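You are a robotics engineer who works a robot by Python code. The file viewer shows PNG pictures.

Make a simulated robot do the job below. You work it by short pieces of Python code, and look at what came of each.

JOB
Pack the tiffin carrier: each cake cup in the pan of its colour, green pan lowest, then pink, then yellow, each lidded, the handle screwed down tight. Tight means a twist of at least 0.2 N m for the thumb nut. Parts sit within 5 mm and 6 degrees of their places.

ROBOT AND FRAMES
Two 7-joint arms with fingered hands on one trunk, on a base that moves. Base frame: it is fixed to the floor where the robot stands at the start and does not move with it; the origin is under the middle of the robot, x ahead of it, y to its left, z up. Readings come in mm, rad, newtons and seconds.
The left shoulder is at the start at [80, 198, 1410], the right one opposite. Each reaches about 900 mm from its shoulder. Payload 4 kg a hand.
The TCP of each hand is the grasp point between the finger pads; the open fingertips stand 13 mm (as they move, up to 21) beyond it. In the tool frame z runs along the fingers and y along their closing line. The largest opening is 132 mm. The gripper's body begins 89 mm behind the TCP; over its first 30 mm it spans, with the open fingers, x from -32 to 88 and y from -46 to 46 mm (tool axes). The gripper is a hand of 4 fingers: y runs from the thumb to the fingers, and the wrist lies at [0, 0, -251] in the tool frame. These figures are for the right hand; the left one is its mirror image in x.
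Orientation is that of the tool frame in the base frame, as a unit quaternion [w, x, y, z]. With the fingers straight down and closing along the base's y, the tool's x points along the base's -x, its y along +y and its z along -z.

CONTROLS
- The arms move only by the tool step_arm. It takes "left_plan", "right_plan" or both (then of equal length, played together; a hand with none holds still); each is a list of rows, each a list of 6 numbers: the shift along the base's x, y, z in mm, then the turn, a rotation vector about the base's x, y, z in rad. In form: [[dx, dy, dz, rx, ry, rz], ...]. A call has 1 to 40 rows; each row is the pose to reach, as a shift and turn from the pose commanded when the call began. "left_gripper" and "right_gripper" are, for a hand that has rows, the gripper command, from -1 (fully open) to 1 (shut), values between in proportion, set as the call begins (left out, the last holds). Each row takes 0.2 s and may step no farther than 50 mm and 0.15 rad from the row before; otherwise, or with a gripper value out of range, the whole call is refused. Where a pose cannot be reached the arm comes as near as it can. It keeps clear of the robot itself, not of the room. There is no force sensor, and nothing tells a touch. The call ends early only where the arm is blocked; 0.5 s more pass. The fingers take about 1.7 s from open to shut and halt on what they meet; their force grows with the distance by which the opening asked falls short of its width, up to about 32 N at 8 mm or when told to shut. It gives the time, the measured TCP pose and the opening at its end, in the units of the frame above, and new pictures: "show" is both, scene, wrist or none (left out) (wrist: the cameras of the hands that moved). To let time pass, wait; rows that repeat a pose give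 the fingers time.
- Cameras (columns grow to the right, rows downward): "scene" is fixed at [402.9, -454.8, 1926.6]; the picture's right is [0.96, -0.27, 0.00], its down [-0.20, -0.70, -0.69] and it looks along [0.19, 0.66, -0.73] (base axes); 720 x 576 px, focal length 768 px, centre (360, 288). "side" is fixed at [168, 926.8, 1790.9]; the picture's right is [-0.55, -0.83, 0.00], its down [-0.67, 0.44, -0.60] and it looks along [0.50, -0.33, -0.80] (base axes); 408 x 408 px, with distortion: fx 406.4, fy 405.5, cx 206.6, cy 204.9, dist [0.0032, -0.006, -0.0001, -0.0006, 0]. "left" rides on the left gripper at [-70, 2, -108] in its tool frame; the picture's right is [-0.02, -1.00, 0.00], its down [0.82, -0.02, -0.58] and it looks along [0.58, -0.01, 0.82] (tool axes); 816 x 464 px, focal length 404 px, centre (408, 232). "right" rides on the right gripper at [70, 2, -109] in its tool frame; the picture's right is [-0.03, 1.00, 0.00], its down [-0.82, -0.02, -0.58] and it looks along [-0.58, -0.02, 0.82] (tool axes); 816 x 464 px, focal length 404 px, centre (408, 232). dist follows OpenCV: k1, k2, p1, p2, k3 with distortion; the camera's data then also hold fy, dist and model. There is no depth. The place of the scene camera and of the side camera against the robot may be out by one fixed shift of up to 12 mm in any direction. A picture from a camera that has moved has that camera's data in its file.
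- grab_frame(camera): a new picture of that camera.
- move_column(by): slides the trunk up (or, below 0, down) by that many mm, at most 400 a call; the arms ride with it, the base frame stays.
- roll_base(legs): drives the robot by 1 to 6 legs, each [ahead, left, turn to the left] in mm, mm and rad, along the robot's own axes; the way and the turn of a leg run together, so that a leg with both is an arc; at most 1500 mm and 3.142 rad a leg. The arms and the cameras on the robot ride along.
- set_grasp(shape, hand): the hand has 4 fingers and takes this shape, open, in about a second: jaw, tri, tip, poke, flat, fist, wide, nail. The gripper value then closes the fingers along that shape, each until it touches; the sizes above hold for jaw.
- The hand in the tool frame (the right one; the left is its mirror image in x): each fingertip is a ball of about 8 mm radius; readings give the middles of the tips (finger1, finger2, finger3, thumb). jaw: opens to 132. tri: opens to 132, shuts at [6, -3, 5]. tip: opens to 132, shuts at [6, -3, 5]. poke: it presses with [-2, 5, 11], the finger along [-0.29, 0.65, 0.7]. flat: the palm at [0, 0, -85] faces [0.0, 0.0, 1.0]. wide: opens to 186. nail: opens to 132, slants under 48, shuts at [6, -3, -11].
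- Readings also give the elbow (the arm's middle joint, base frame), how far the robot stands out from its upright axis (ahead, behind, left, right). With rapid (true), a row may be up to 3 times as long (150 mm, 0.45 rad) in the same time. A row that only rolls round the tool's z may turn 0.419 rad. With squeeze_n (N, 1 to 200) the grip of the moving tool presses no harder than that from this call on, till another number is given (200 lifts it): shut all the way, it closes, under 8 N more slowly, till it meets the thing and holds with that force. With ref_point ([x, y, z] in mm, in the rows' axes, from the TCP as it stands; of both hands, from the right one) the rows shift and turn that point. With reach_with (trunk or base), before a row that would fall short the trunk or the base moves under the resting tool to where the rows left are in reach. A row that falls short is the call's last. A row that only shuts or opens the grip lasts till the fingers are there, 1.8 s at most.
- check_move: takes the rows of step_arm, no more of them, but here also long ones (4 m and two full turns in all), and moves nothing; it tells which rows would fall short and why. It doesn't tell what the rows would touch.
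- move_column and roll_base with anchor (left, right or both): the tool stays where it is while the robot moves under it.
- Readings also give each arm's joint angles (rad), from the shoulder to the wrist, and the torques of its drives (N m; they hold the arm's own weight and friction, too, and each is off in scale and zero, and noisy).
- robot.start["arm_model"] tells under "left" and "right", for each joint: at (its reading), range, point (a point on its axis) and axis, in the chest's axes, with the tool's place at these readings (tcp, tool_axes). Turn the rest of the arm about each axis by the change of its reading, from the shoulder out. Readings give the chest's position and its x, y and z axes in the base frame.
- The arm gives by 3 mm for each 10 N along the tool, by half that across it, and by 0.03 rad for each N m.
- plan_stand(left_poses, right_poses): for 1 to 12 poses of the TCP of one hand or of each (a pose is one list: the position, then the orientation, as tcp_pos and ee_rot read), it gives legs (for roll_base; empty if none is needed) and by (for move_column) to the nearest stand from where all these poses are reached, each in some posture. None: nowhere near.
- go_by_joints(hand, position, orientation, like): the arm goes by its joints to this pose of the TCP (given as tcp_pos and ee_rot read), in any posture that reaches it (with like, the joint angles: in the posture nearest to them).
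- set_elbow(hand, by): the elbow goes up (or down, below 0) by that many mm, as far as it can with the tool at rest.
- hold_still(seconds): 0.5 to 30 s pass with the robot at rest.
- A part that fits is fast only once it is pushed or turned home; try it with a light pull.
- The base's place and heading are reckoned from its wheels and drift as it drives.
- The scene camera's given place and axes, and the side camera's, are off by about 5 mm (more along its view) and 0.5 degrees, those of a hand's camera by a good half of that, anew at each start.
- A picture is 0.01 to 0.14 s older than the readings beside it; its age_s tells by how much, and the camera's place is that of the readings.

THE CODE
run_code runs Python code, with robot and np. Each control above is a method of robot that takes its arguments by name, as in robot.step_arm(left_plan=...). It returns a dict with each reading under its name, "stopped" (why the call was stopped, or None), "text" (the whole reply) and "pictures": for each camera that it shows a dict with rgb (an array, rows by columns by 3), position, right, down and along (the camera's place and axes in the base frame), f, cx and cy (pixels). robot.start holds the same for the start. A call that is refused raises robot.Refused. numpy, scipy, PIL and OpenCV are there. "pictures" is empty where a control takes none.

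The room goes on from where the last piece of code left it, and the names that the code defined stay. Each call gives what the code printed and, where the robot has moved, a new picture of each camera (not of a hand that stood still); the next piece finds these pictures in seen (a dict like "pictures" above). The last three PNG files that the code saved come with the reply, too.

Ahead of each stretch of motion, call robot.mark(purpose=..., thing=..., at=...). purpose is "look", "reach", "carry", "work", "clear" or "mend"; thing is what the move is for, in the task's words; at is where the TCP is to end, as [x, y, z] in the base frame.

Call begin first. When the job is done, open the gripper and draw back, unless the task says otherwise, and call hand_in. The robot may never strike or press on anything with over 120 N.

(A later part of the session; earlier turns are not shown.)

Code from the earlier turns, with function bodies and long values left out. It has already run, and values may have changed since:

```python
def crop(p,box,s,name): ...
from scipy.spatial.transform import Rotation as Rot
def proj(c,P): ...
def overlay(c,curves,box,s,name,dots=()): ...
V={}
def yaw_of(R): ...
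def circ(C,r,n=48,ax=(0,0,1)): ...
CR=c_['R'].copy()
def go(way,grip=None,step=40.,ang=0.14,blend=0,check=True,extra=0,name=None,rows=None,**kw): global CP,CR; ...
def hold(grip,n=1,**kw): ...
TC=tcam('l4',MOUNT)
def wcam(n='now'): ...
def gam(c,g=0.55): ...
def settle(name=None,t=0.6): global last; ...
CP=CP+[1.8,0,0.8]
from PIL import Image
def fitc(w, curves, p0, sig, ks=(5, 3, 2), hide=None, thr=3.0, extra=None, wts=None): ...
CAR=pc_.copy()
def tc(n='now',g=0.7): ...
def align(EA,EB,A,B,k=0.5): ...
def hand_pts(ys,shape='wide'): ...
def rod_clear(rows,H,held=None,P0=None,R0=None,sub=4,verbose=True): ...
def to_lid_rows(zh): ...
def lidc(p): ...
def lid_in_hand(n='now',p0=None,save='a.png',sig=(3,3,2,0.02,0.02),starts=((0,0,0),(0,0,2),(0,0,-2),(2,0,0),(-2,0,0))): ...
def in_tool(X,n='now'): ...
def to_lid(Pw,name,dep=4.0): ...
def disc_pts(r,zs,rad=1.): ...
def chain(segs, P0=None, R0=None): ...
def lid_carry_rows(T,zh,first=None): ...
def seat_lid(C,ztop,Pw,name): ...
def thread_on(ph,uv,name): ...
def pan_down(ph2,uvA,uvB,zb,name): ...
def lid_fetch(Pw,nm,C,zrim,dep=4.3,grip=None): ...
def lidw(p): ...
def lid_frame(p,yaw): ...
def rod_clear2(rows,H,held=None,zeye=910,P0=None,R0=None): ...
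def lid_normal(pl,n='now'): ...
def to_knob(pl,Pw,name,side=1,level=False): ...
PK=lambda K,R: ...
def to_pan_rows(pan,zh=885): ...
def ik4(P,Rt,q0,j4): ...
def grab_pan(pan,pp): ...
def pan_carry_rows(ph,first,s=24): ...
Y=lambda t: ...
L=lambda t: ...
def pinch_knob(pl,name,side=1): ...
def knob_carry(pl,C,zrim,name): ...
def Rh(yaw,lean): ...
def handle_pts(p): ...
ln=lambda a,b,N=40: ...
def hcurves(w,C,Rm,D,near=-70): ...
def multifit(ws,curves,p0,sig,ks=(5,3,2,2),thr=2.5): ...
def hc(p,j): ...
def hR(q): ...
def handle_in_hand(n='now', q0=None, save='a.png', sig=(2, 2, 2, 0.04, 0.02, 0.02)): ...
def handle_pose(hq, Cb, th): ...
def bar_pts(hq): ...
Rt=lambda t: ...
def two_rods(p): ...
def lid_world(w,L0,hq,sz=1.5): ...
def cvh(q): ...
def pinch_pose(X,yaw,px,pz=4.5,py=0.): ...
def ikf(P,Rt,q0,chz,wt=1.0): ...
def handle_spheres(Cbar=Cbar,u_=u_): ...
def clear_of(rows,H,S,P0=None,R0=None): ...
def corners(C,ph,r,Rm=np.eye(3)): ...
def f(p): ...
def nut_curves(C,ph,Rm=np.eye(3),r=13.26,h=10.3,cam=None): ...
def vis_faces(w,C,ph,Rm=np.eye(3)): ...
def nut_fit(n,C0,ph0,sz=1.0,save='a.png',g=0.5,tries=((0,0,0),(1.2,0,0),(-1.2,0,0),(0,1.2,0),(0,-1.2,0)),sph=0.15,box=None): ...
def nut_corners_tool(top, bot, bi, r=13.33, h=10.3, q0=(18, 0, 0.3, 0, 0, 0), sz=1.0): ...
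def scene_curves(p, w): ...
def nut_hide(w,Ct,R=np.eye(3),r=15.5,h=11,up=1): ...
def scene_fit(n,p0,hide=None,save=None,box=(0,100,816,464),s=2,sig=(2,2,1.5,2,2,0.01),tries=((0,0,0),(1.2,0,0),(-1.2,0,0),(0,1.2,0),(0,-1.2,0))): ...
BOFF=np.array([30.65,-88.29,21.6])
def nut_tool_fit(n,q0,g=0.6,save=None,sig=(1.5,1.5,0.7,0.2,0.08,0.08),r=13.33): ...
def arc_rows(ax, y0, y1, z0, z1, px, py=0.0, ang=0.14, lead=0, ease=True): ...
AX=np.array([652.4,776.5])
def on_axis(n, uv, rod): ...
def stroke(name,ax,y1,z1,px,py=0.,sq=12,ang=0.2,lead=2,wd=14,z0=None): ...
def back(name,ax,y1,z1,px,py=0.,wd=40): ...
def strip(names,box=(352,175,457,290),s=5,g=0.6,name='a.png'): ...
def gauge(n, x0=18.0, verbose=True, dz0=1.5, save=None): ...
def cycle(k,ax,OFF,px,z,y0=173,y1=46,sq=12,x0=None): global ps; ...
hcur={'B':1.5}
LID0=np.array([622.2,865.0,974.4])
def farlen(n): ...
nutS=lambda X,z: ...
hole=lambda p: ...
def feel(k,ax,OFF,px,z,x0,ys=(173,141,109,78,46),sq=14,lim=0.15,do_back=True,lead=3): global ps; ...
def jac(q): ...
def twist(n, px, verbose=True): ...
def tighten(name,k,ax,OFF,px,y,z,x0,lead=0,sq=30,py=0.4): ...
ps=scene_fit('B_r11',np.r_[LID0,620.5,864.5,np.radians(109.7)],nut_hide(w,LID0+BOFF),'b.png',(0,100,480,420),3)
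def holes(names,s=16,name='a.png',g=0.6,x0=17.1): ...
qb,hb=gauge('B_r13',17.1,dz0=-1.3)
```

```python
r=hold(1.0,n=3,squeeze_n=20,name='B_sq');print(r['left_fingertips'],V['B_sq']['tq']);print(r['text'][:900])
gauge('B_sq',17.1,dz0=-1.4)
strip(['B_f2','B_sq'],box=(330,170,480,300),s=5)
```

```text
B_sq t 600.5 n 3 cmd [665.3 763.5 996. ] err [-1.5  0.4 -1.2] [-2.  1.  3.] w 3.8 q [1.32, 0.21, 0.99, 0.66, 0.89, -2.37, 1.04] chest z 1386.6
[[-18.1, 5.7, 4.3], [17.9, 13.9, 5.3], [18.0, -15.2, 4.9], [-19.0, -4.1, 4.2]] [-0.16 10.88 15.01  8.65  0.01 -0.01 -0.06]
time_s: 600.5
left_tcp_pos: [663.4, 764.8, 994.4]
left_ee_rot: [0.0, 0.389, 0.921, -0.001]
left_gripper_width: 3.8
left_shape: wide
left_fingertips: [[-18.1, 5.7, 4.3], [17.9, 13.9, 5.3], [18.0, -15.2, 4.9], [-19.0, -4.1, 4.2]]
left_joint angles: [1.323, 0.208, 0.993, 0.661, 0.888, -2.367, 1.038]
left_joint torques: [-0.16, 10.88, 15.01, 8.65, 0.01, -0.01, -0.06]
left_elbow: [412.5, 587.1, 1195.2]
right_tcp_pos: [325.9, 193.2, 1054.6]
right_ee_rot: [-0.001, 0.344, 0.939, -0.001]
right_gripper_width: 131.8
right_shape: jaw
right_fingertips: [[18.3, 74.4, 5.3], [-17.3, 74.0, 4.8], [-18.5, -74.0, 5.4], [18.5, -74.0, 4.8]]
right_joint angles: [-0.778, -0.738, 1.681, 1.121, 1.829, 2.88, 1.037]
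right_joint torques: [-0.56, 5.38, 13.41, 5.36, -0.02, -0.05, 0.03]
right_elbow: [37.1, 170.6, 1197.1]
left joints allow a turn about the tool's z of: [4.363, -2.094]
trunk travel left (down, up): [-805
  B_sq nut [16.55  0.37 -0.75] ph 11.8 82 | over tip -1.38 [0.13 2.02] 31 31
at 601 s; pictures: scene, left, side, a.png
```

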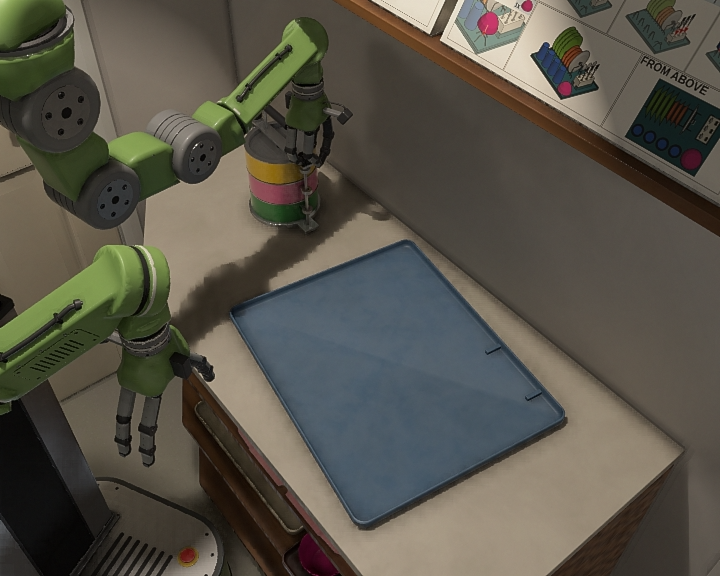

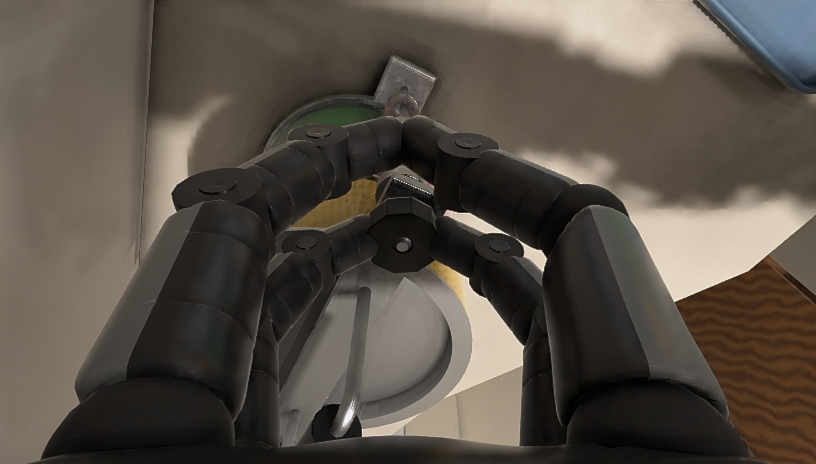

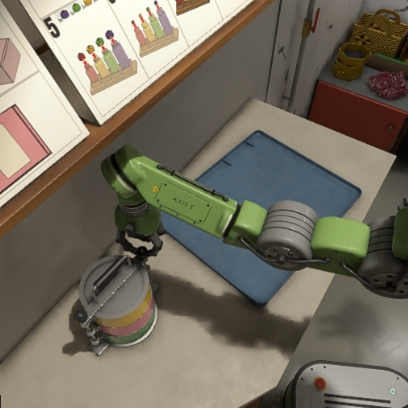

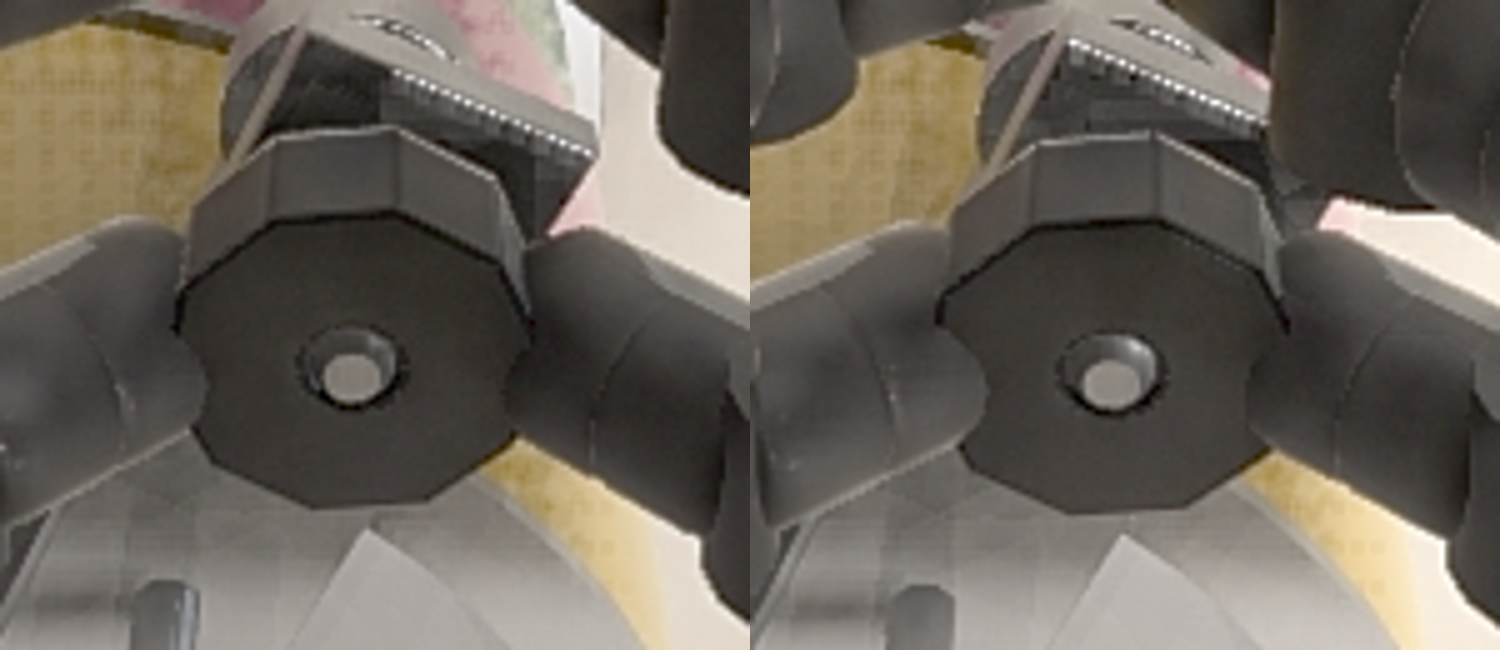

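```python
def tighten2(name,k,ax,OFF,px,y,z,x0,lead=0,sq=20,py=0.,grip=1.0,ang=0.1,fit=False):
    rows=arc_rows(ax,yaw_of(CR),y,CP[2],z,px,py,ang=ang,lead=lead)
    r=go(None,rows=rows,grip=grip,squeeze_n=sq,name=name);print('   tq',V[name]['tq'],r['left_fingertips'])
    qt,ht=gauge(name,x0,dz0=hcur[k]);tw,F=twist(name,px);w=wcam(name)
    if fit: scene_fit(name,ps,nut_hide(w,ps[:3]+OFF),tries=((0,0,0),(1,0,0),(0,1,0),(-1,0,0),(0,-1,0)))
    print('  => nut angle',round((yaw_of(w['R'])-np.degrees(qt[3]))%36,1));return tw,qt,ht
tighten2('B_f3','B',AX+[0.3,0],BOFF,18.1,104,996.0,17.1)
strip(['B_sq','B_f3'],box=(330,170,480,300),s=5)
```

```text
B_f3 t 602.2 n 7 cmd [657.1 758.9 996. ] err [-1.1  1.1 -0.3] [-2. -1.  3.] w 3.7 q [1.32, 0.18, 0.96, 0.75, 0.93, -2.43, 0.56] chest z 1386.6
   tq [ 0.21 10.67 14.02  7.72  0.04 -0.16 -0.12] [[-18.1, 5.7, 4.3], [17.9, 13.9, 5.3], [18.0, -15.2, 4.9], [-19.0, -4.1, 4.2]]
  B_f3 nut [16.53  0.51 -0.77] ph 9.7 86 | over tip -1.6 [0.13 2.03] 31 31
  B_f3 j7 -0.12 force (tool) [ 0.  -0.7] twist 0.132
  => nut angle 22.5
at 602 s; pictures: scene, left, side, a.png
```

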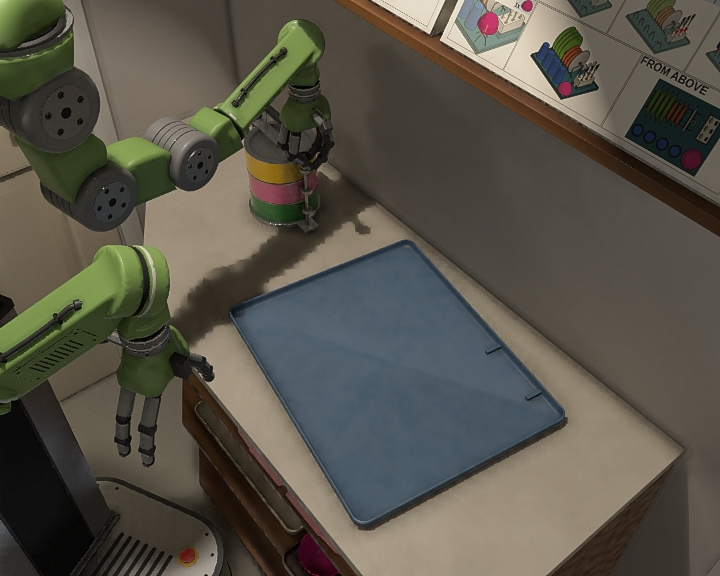

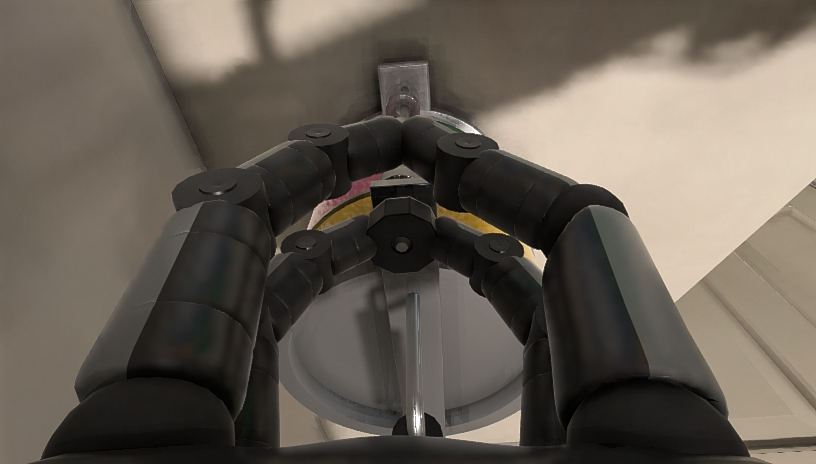

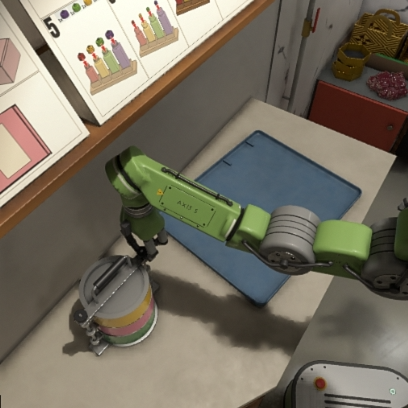

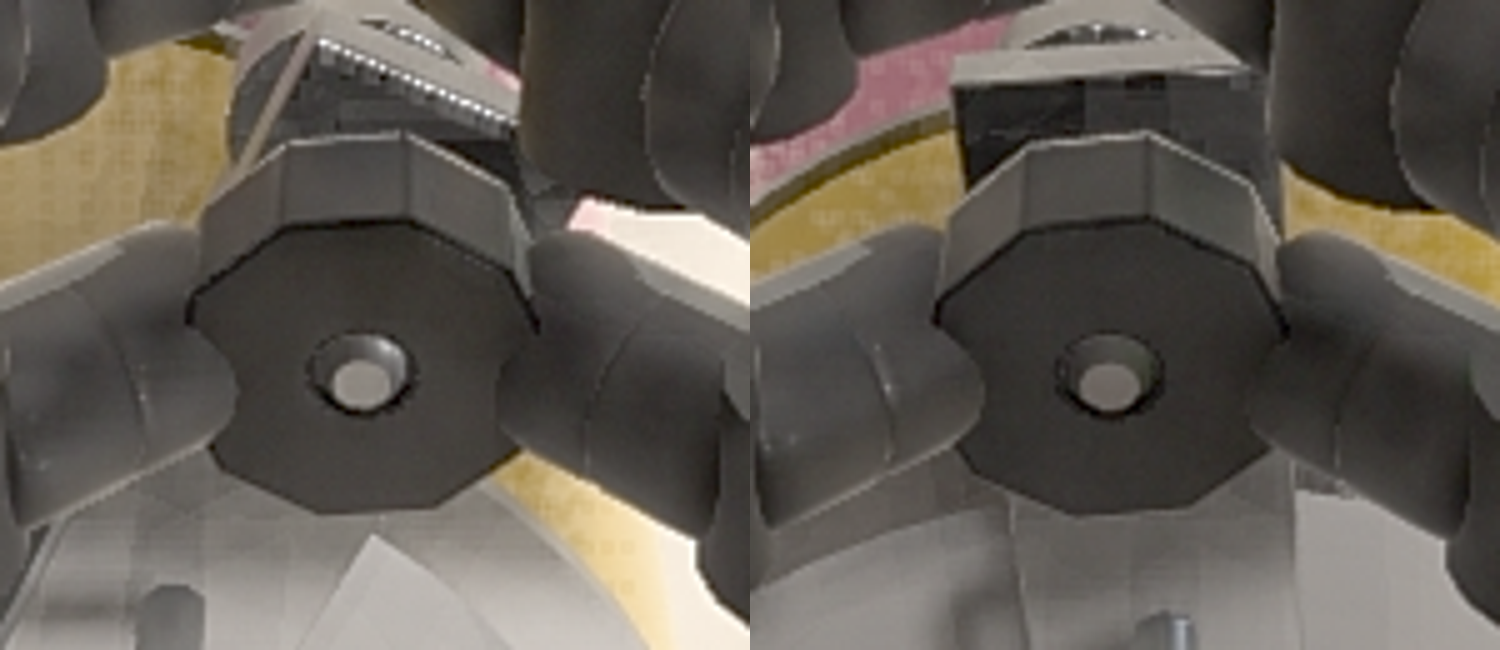

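```python
hcur['B']=-1.6;AXB=AX+[0.3,0]
for nm_,y in(('B_f4',75),('B_f5',46)):
    tw,qt,ht=tighten2(nm_,'B',AXB,BOFF,18.1,y,995.9,17.1,fit=True)
    if tw>0.27: break
strip(['B_f3',nm_],box=(330,170,480,300),s=5)
```

```text
B_f4 t 604.0 n 6 cmd [648.  759.  995.9] err [ 0.2  1.5 -0.7] [-7. -1. -3.] w 3.7 q [1.34, 0.16, 0.93, 0.84, 0.99, -2.5, 0.09] chest z 1386.7
   tq [ 0.1  10.18 13.97  8.64  0.07 -0.37 -0.18] [[-18.1, 5.7, 4.3], [17.9, 13.9, 5.3], [18.0, -15.2, 4.9], [-19.0, -4.1, 4.2]]
  B_f4 nut [16.47  0.67 -0.81] ph 9.5 75 | over tip -1.54 [0.05 2.01] 25 25
  B_f4 j7 -0.18 force (tool) [-1.6 -1.6] twist 0.208
  lid [622.87 866.03 973.52] bar [621.25 863.98] 109.64 0.18 180 [59, 50, 0, 0, 2, 0, 24, 24, 39, 12]
  => nut angle 29.4
B_f5 t 606.3 n 6 cmd [640.1 763.5 995.9] err [-1.4  2.5 -1.7] [-1.  2.  1.] w 0.6 q [1.35, 0.17, 0.86, 0.92, 1.03, -2.55, -0.39] chest z 1388.0
   tq [ 0.66 10.56 13.44  7.73 -0.19  0.   -0.05] [[-17.8, 1.1, 1.6], [17.6, 2.1, -0.4], [18.2, -5.0, 2.2], [-18.7, -5.1, 5.0]]
  B_f5 nut [17.19  0.27  0.18] ph -0.1 27 | over tip -1.88 [0.34 2.11] 17 28
  B_f5 j7 -0.05 force (tool) [ 1.9 -0.9] twist 0.065
  lid [620.02 867.07 972.91] bar [619.64 865.88] 109.47 0.55 37 [25, 33, 0, 0, 4, 0, 0, 0, 0, 0]
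  => nut angle 10.1
at 606 s; pictures: scene, left, side, a.png
```

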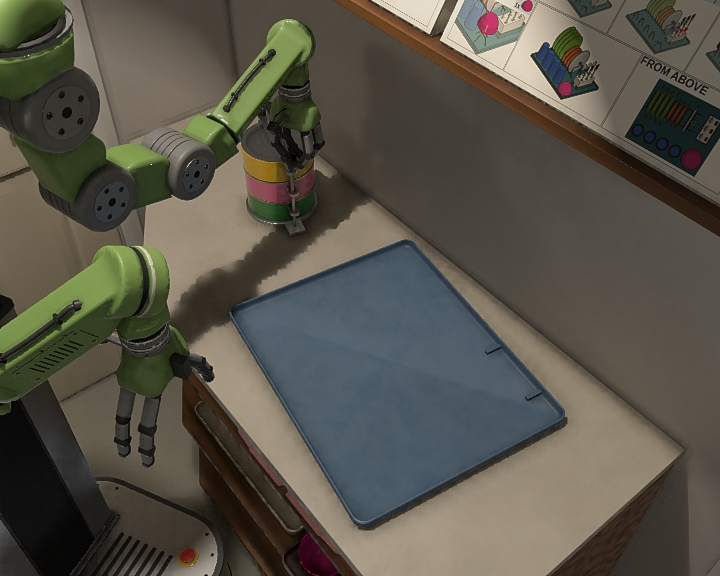

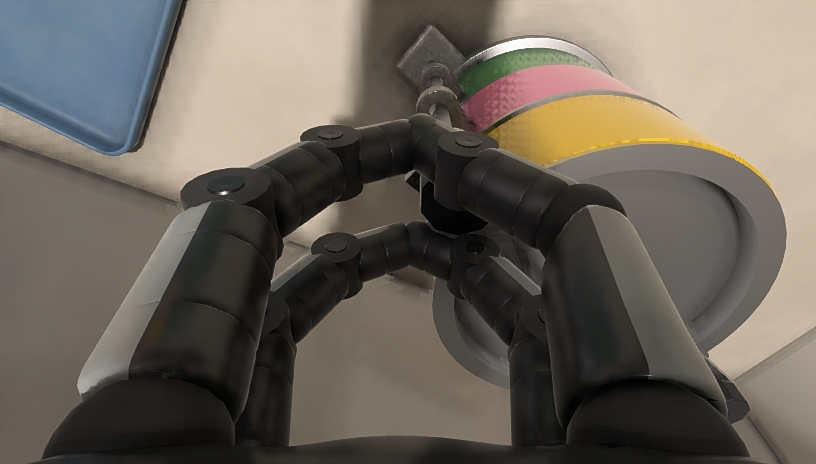

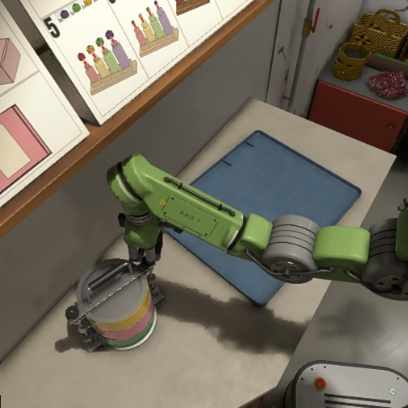

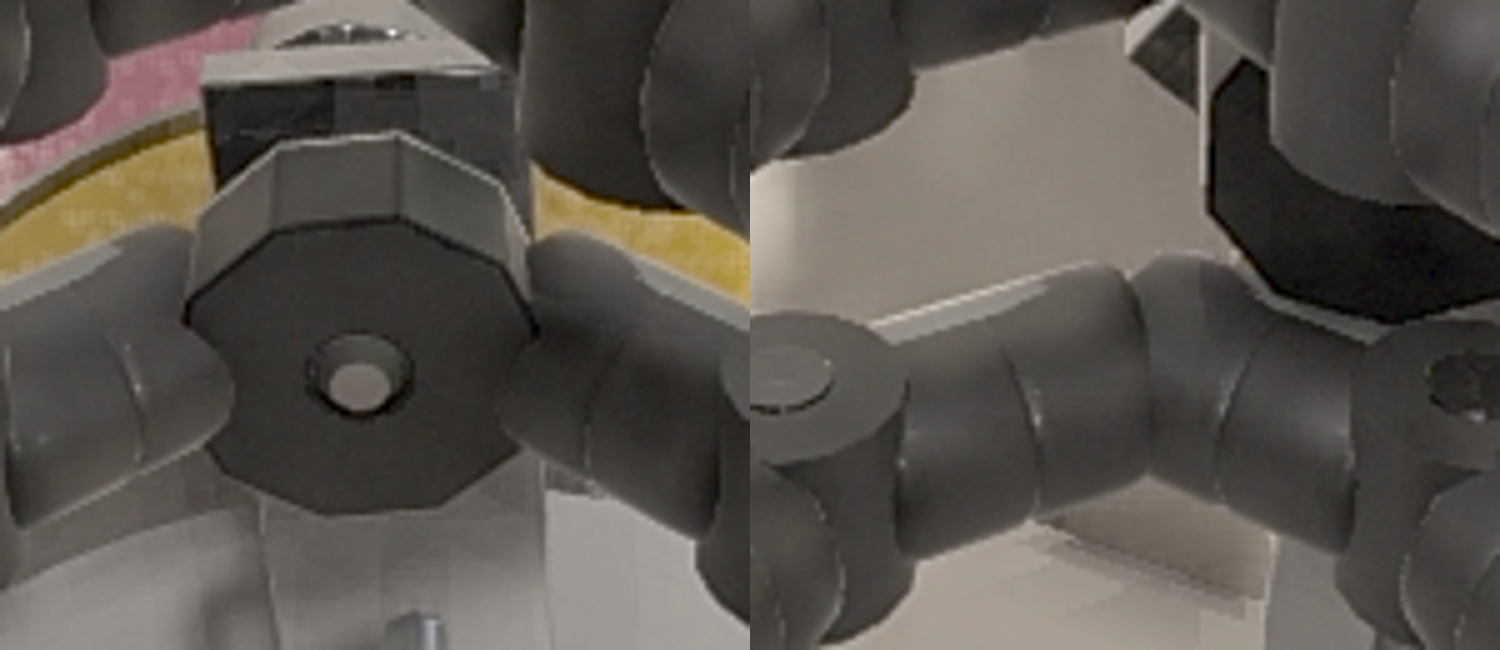

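```python
settle('B_f5b');print(last['left_fingertips'],V['B_f5b']['tq'])
t=tc('B_f5b',0.55);Image.fromarray(t['rgb']).crop((300,0,816,464)).resize((1548,1392),Image.BICUBIC).save('a.png')
sc=robot.grab_frame(camera='scene')['pictures']['scene'];sd=robot.grab_frame(camera='side')['pictures']['side']
crop(sc,(225,90,345,250),7,'b.png');crop(sd,(50,220,190,370),7,'c.png')
```

```text
settled t 606.3 moved [0. 0. 0.] err [-1.4  2.5 -1.7] [-1.  2.  1.] w 0.6
[[-17.8, 1.1, 1.6], [17.6, 2.1, -0.4], [18.2, -5.0, 2.2], [-18.7, -5.1, 5.0]] [ 0.66 10.56 13.44  7.73 -0.19  0.   -0.05]
at 606 s; pictures: a.png, b.png, c.png
```

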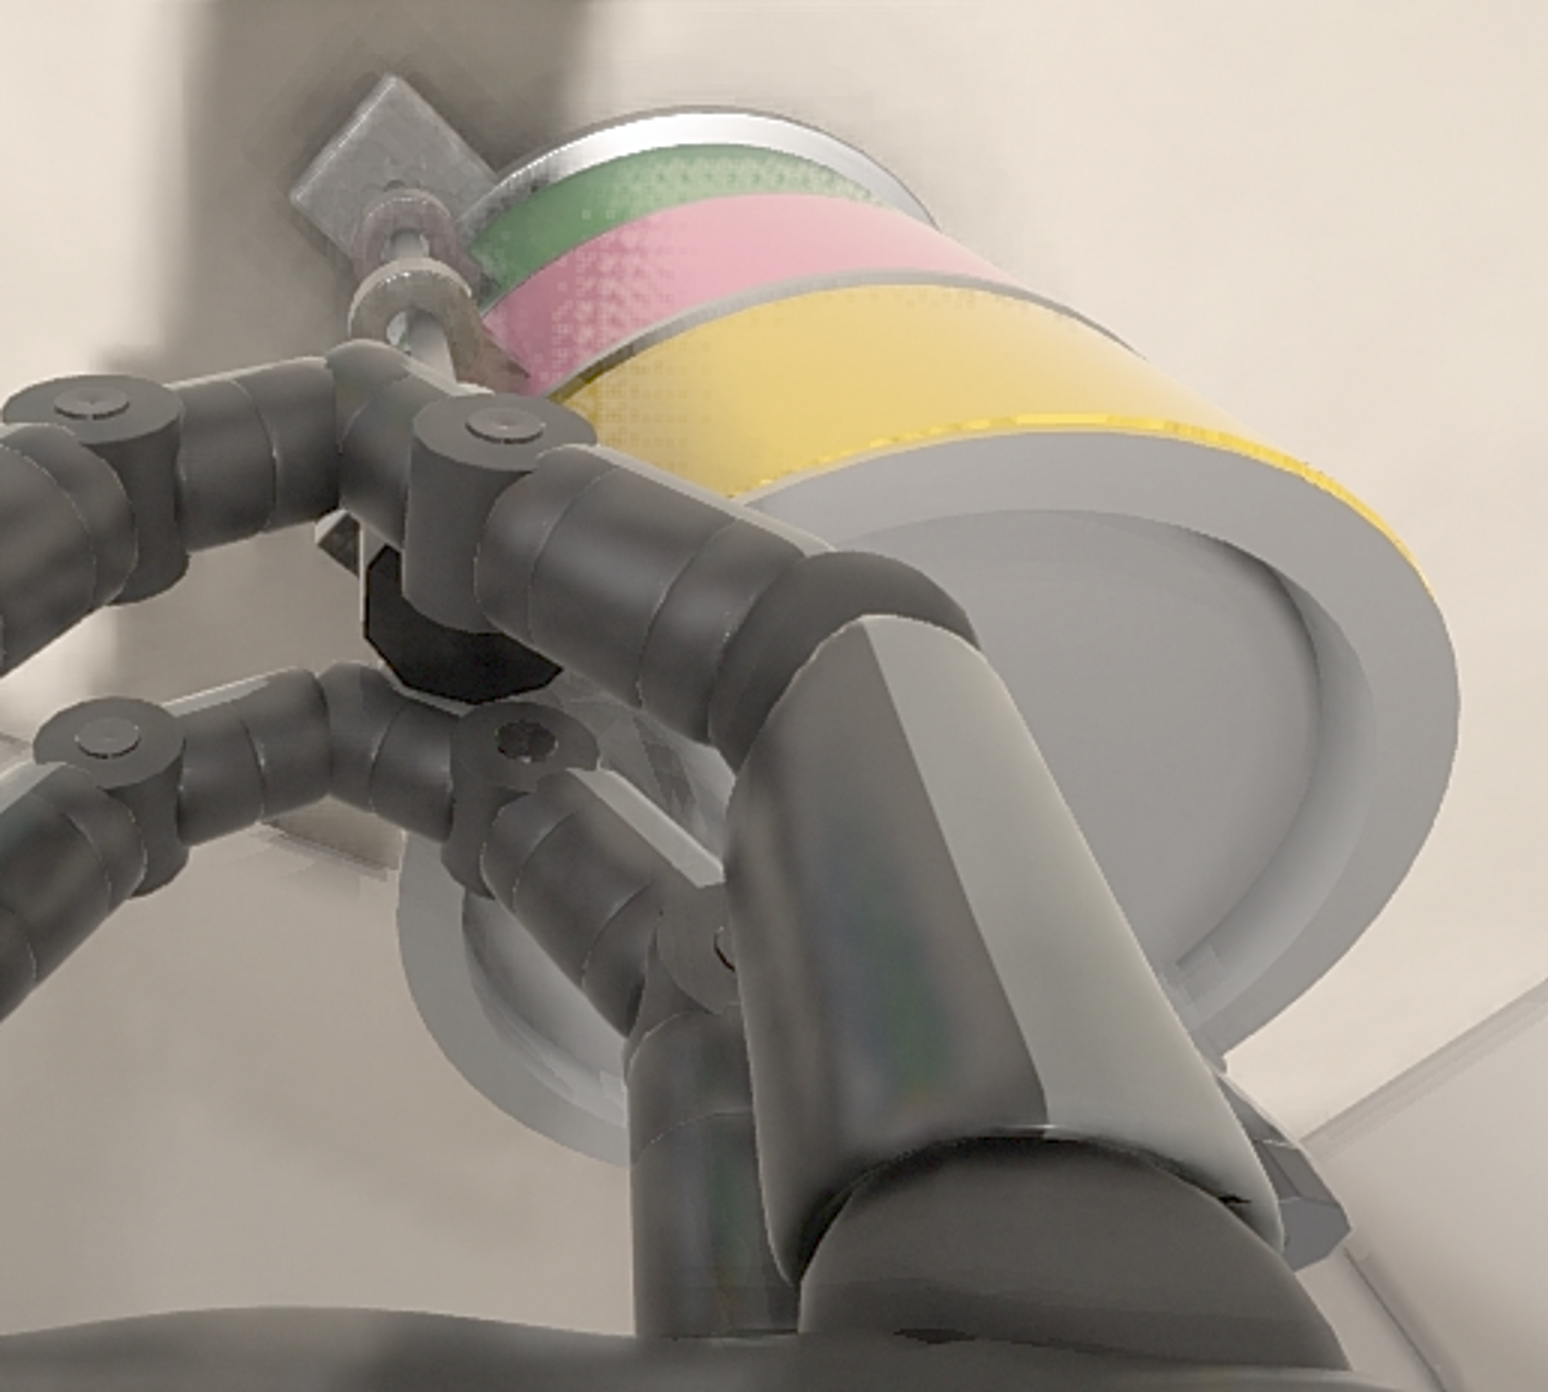

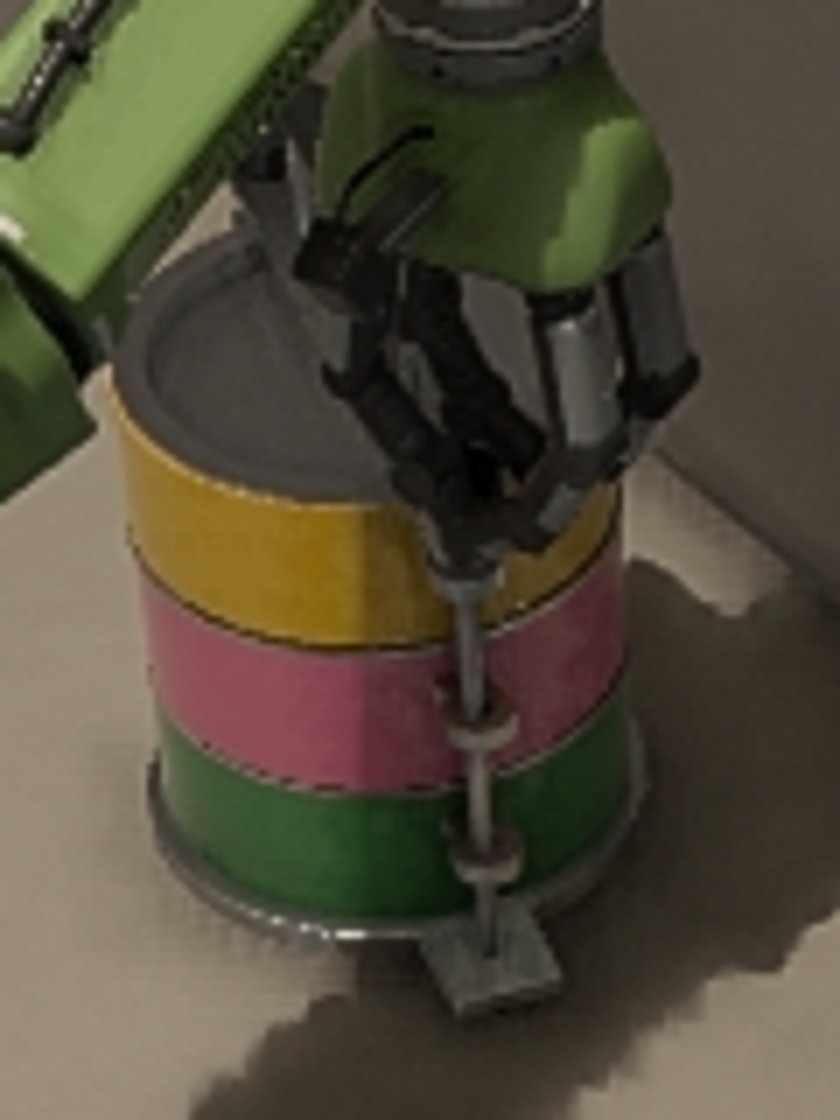

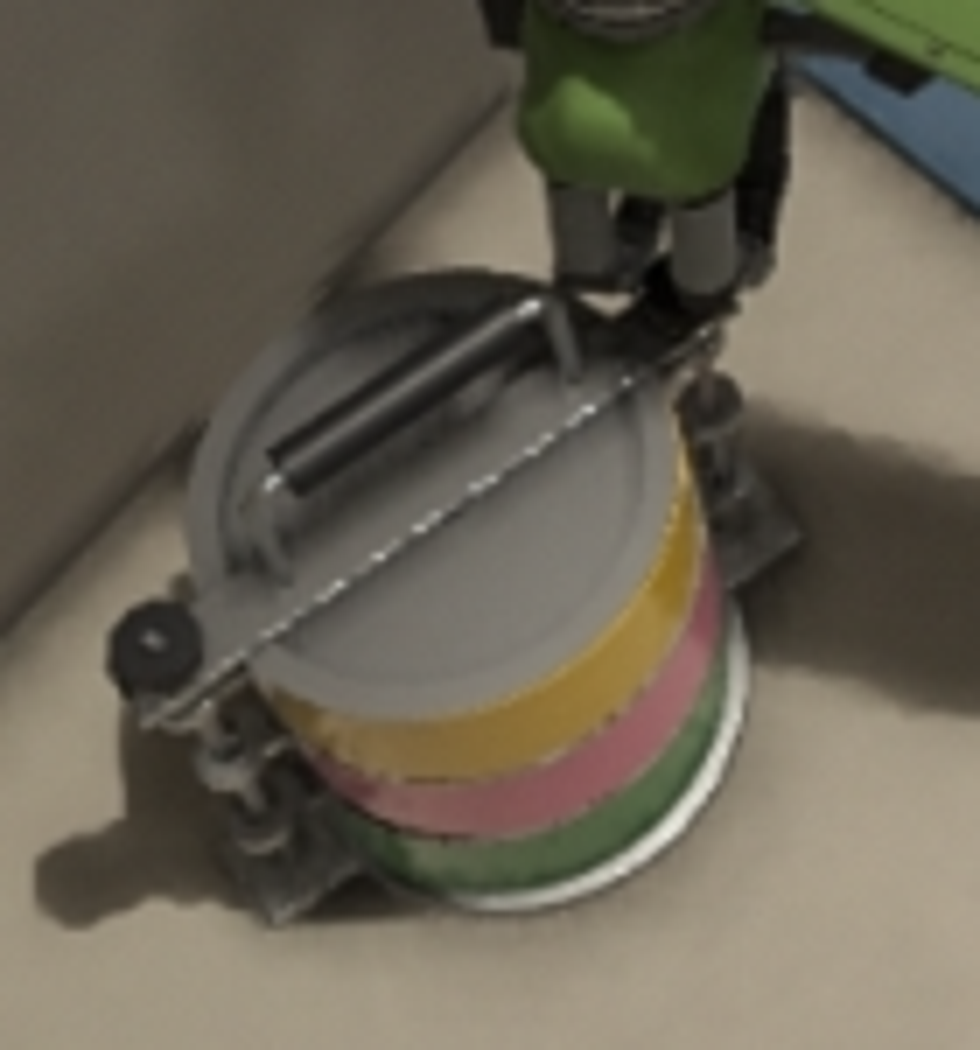

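```python
a=tc('B_t13_1',0.7)['rgb'][:420,350:];b=tc('B_f5b',0.7)['rgb'][:420,350:]
Image.fromarray(np.hstack([a,b])).resize((1864,840),Image.BICUBIC).save('a.png')
def tilt_circ(p,r,dz=0,n=140):
    Rm=Rot.from_rotvec([p[3],p[4],0]).as_matrix();return circ(p[:3]+dz*Rm[:,2],r,n,ax=Rm[:,2])
def lid_tilt(n,L0,save=None,box=(350,0,816,420),spread=(-8,-4,0,4,8)):
    w=wcam(n);wm=gam(w,0.9);wm.pop('sm',None);cv=lambda p:[tilt_circ(p,75.85),tilt_circ(p,65.75)]
    o=[]
    for dx in spread:
        for dy in spread:
            try:o.append(fitc(wm,cv,np.r_[L0+[dx,dy,0],0,0],[5,5,3,0.05,0.05],ks=(6,3,2),thr=2.5))
            except Exception: pass
    p,r_,n_,c_=max(o,key=lambda x:x[2]);print(n,'lid',p[:3],'tilt',np.round(np.degrees(p[3:]),2),r_,n_,c_)
    if save: overlay(wm,[(c_,(255,0,0)) for c_ in cv(p)],box,3,save)
    return p
l0=lid_tilt('B_t13_1',LID0,spread=(0,));l1=lid_tilt('B_f5b',LID0+[0,5,0],'b.png')
print(CAR)
```

```text
B_t13_1 lid [621.19 864.33 974.71] tilt [-0.21 -0.09] 0.16 156 [86, 76]
B_f5b lid [617.64 873.13 973.71] tilt [-0.11 -0.04] 0.16 150 [82, 71]
[620.9  864.6    1.92 811.73  79.83 996.2    2.87 980.34]
at 606 s; pictures: a.png, b.png
```

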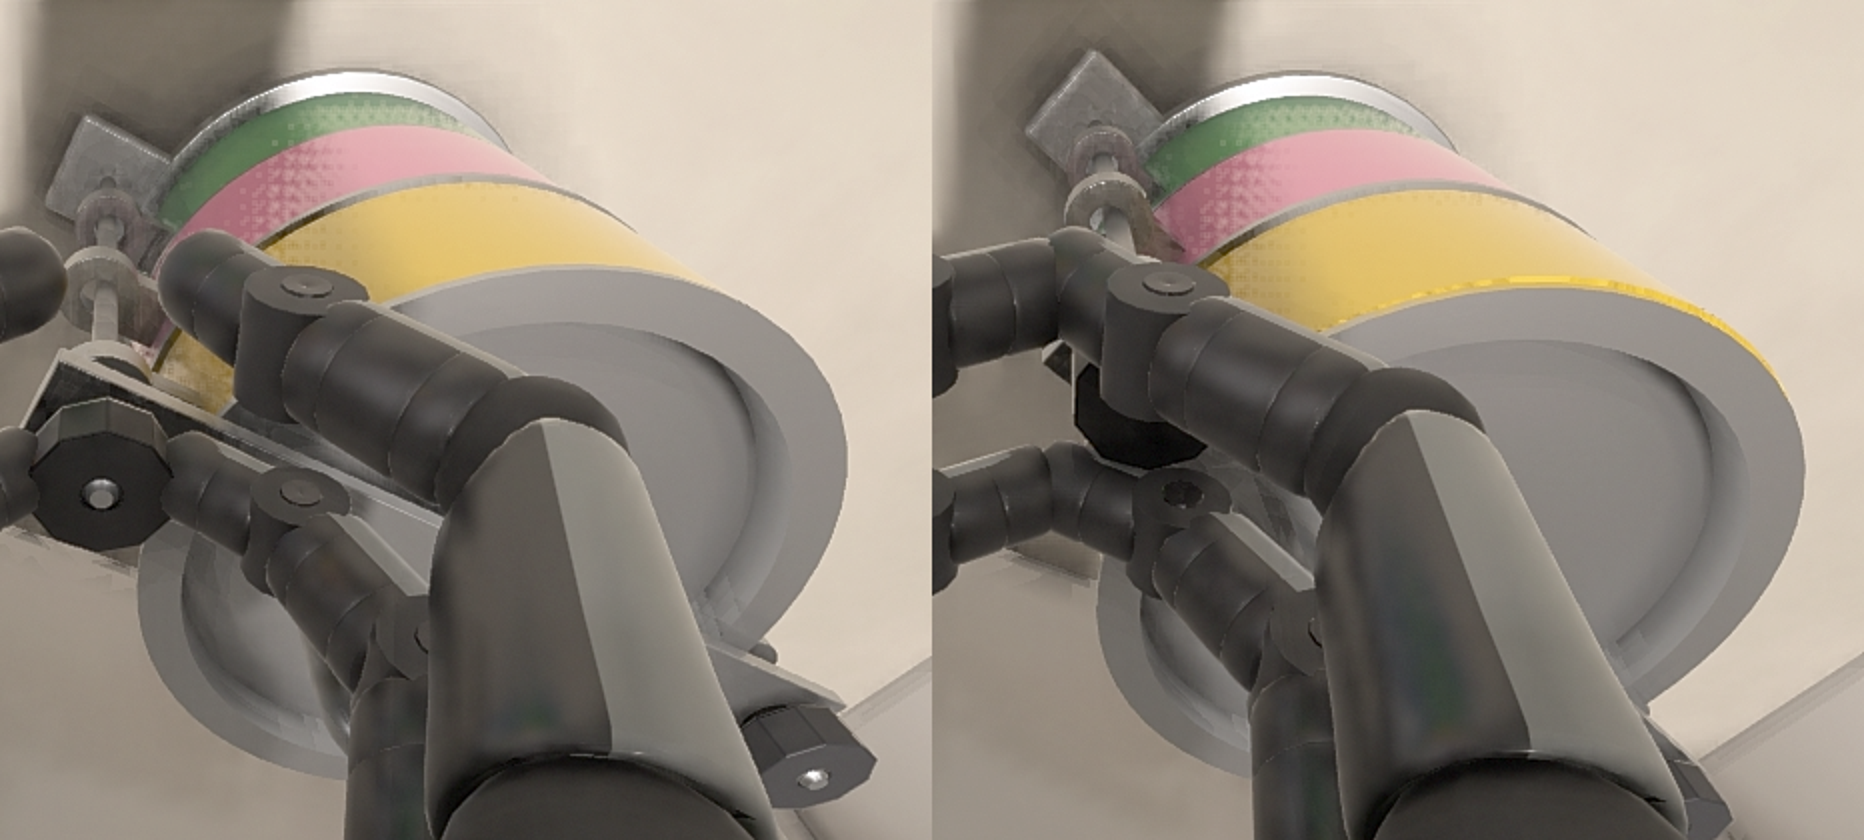

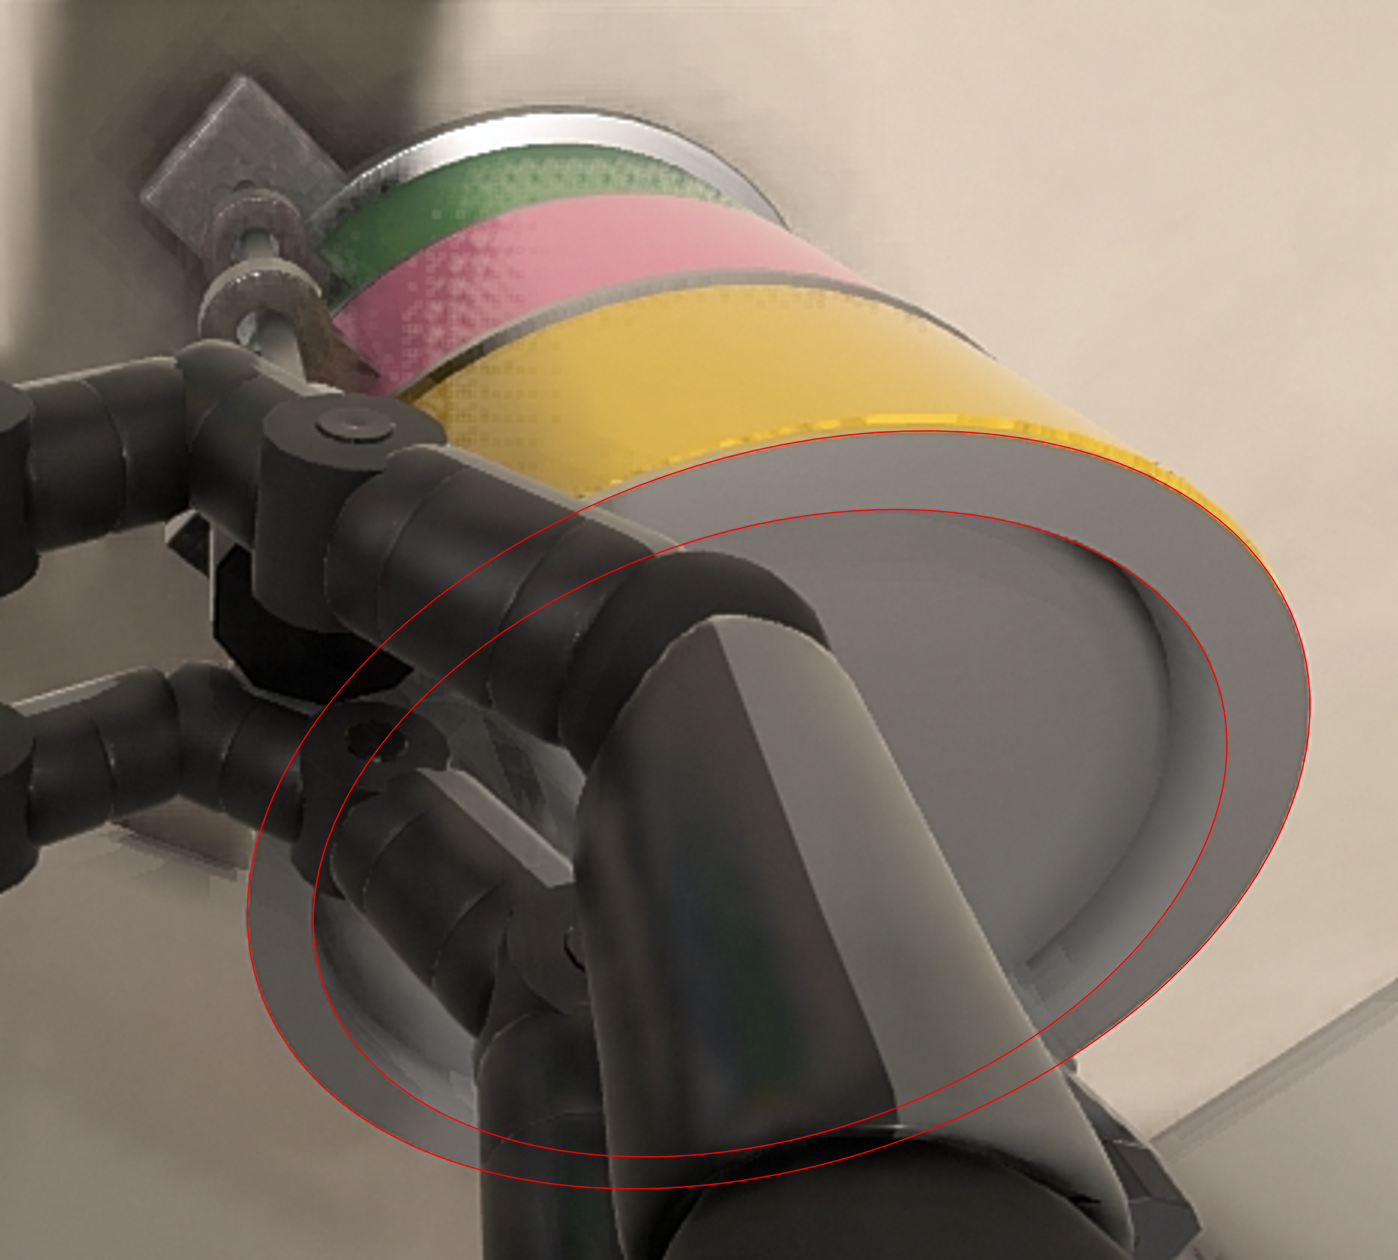

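```python
w0,w1=wcam('B_t13_1'),wcam('B_f5b')
C0=np.array([620.6,864.4])
cur=[(circ(np.r_[C0,811.7],79.83,200),(255,0,0))]+[(circ(np.r_[C0,z],75.85,200),(0,0,255)) for z in(812,866,920,974.4)]
overlay(gam(w0,0.8),cur,(350,10,816,230),4,'a.png')
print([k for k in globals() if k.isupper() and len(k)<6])
for k in('PAN','LID','PN','LD','PM','DIM'):
    if k in globals(): print(k,globals()[k])
```

```text
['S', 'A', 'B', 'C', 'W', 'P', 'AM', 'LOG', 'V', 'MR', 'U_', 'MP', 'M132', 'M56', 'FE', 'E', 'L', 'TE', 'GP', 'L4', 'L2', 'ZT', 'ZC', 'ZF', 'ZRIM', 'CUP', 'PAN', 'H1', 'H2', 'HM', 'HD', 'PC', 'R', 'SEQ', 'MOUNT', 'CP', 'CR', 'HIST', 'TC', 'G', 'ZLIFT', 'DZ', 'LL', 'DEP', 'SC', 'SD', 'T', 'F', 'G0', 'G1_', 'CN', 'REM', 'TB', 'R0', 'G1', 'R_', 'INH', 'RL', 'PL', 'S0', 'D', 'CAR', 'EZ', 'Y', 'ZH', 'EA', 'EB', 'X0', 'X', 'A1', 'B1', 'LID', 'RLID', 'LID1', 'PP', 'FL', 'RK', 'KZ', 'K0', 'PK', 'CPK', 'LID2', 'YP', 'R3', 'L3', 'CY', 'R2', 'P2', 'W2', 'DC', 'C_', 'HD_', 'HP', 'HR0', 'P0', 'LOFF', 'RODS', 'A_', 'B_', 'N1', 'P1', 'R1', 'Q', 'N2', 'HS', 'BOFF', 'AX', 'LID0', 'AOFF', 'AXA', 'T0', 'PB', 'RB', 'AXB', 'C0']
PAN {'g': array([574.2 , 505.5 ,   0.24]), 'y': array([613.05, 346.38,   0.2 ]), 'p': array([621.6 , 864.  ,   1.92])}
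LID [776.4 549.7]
at 606 s; pictures: a.png
```

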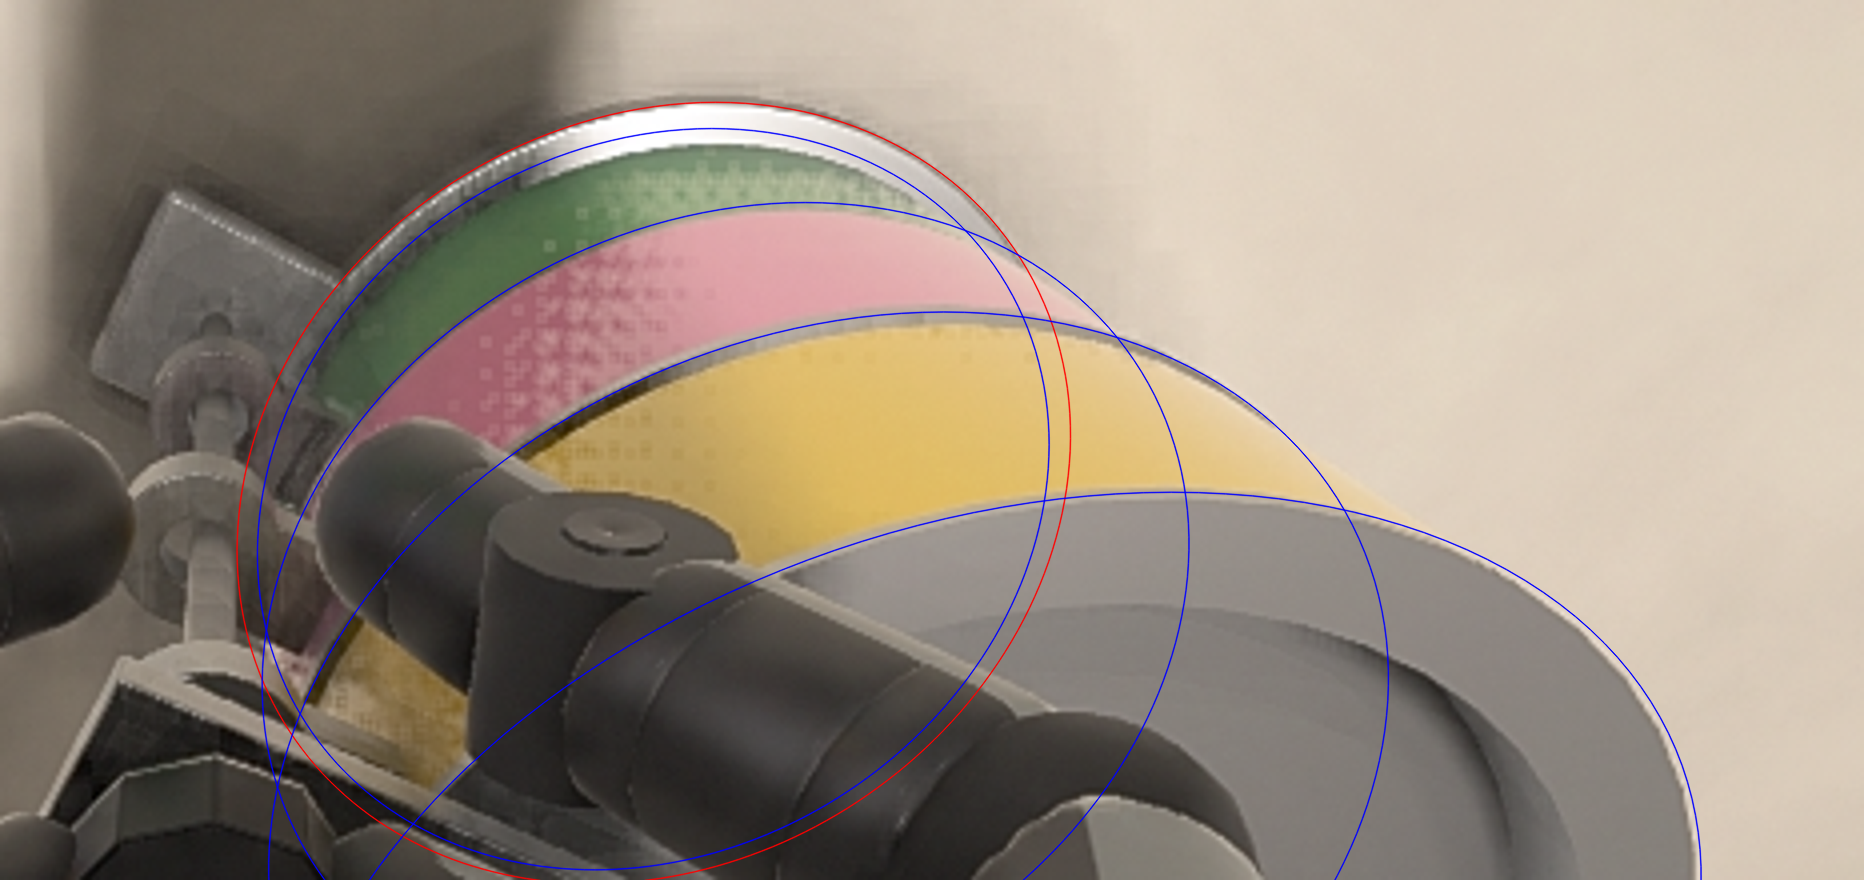

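```python
def arcs(C,r,a0,a1,n=60):
    a=np.radians(np.linspace(a0,a1,n));return np.array(C)+r*np.c_[np.cos(a),np.sin(a),0*a]
def edge_fit(w,C,z,r,a0,a1,k=(3,2,2),spread=(0,)):
    wm=gam(w,0.8);wm.pop('sm',None);o=[]
    for dx in spread:
        for dy in spread:
            try:o.append(fitc(wm,lambda p:[arcs(np.r_[p,z],r,a0,a1)],np.array(C)+[dx,dy],[3,3],ks=k,thr=2.0))
            except Exception: pass
    return max(o,key=lambda x:x[2])
E_=[('base',811.7,79.83,195,275),('green foot',812,73.3,210,275),('pink foot',866,74.6,200,275),('lid2',919,75.85,195,272),('yellow foot',920,74.0,200,272)]
res={}
for tag,w,C in(('before',w0,C0),('after',w1,C0+[-4.5,6])):
    cur=[]
    for nm_,z,r,a0,a1 in E_:
        p,r_,n_,c_=edge_fit(w,C,z,r,a0,a1 if tag=='before' else a1-10,spread=(-1,0,1));res[tag,nm_]=p;print(tag,nm_,p,r_,n_,c_);cur.append((arcs(np.r_[p,z],r,a0,a1),(255,0,0)))
    overlay(gam(w,0.8),cur,(350,10,816,200),4,'a.png' if tag=='before' else 'b.png')
for nm_,*_ in E_: print(nm_,'shift',res['after',nm_]-res['before',nm_])
print('lid shift',l1[:2]-l0[:2])
```

```text
before base [621.15 864.53] 0.15 60 [60]
before green foot [619.38 865.24] 0.11 56 [60]
before pink foot [621.13 863.56] 0.12 57 [59]
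before lid2 [620.59 866.77] 0.11 52 [52]
before yellow foot [619.44 864.81] 0.23 53 [53]
after base [616.67 870.94] 0.12 60 [60]
after green foot [615.47 871.31] 0.18 57 [59]
after pink foot [616.12 870.36] 0.19 58 [60]
after lid2 [616.48 870.39] 0.25 48 [57]
after yellow foot [614.89 872.  ] 0.15 60 [60]
base shift [-4.48  6.41]
green foot shift [-3.92  6.07]
pink foot shift [-5.01  6.8 ]
lid2 shift [-4.11  3.62]
yellow foot shift [-4.55  7.19]
lid shift [-3.56  8.8 ]
at 606 s; pictures: a.png, b.png
```

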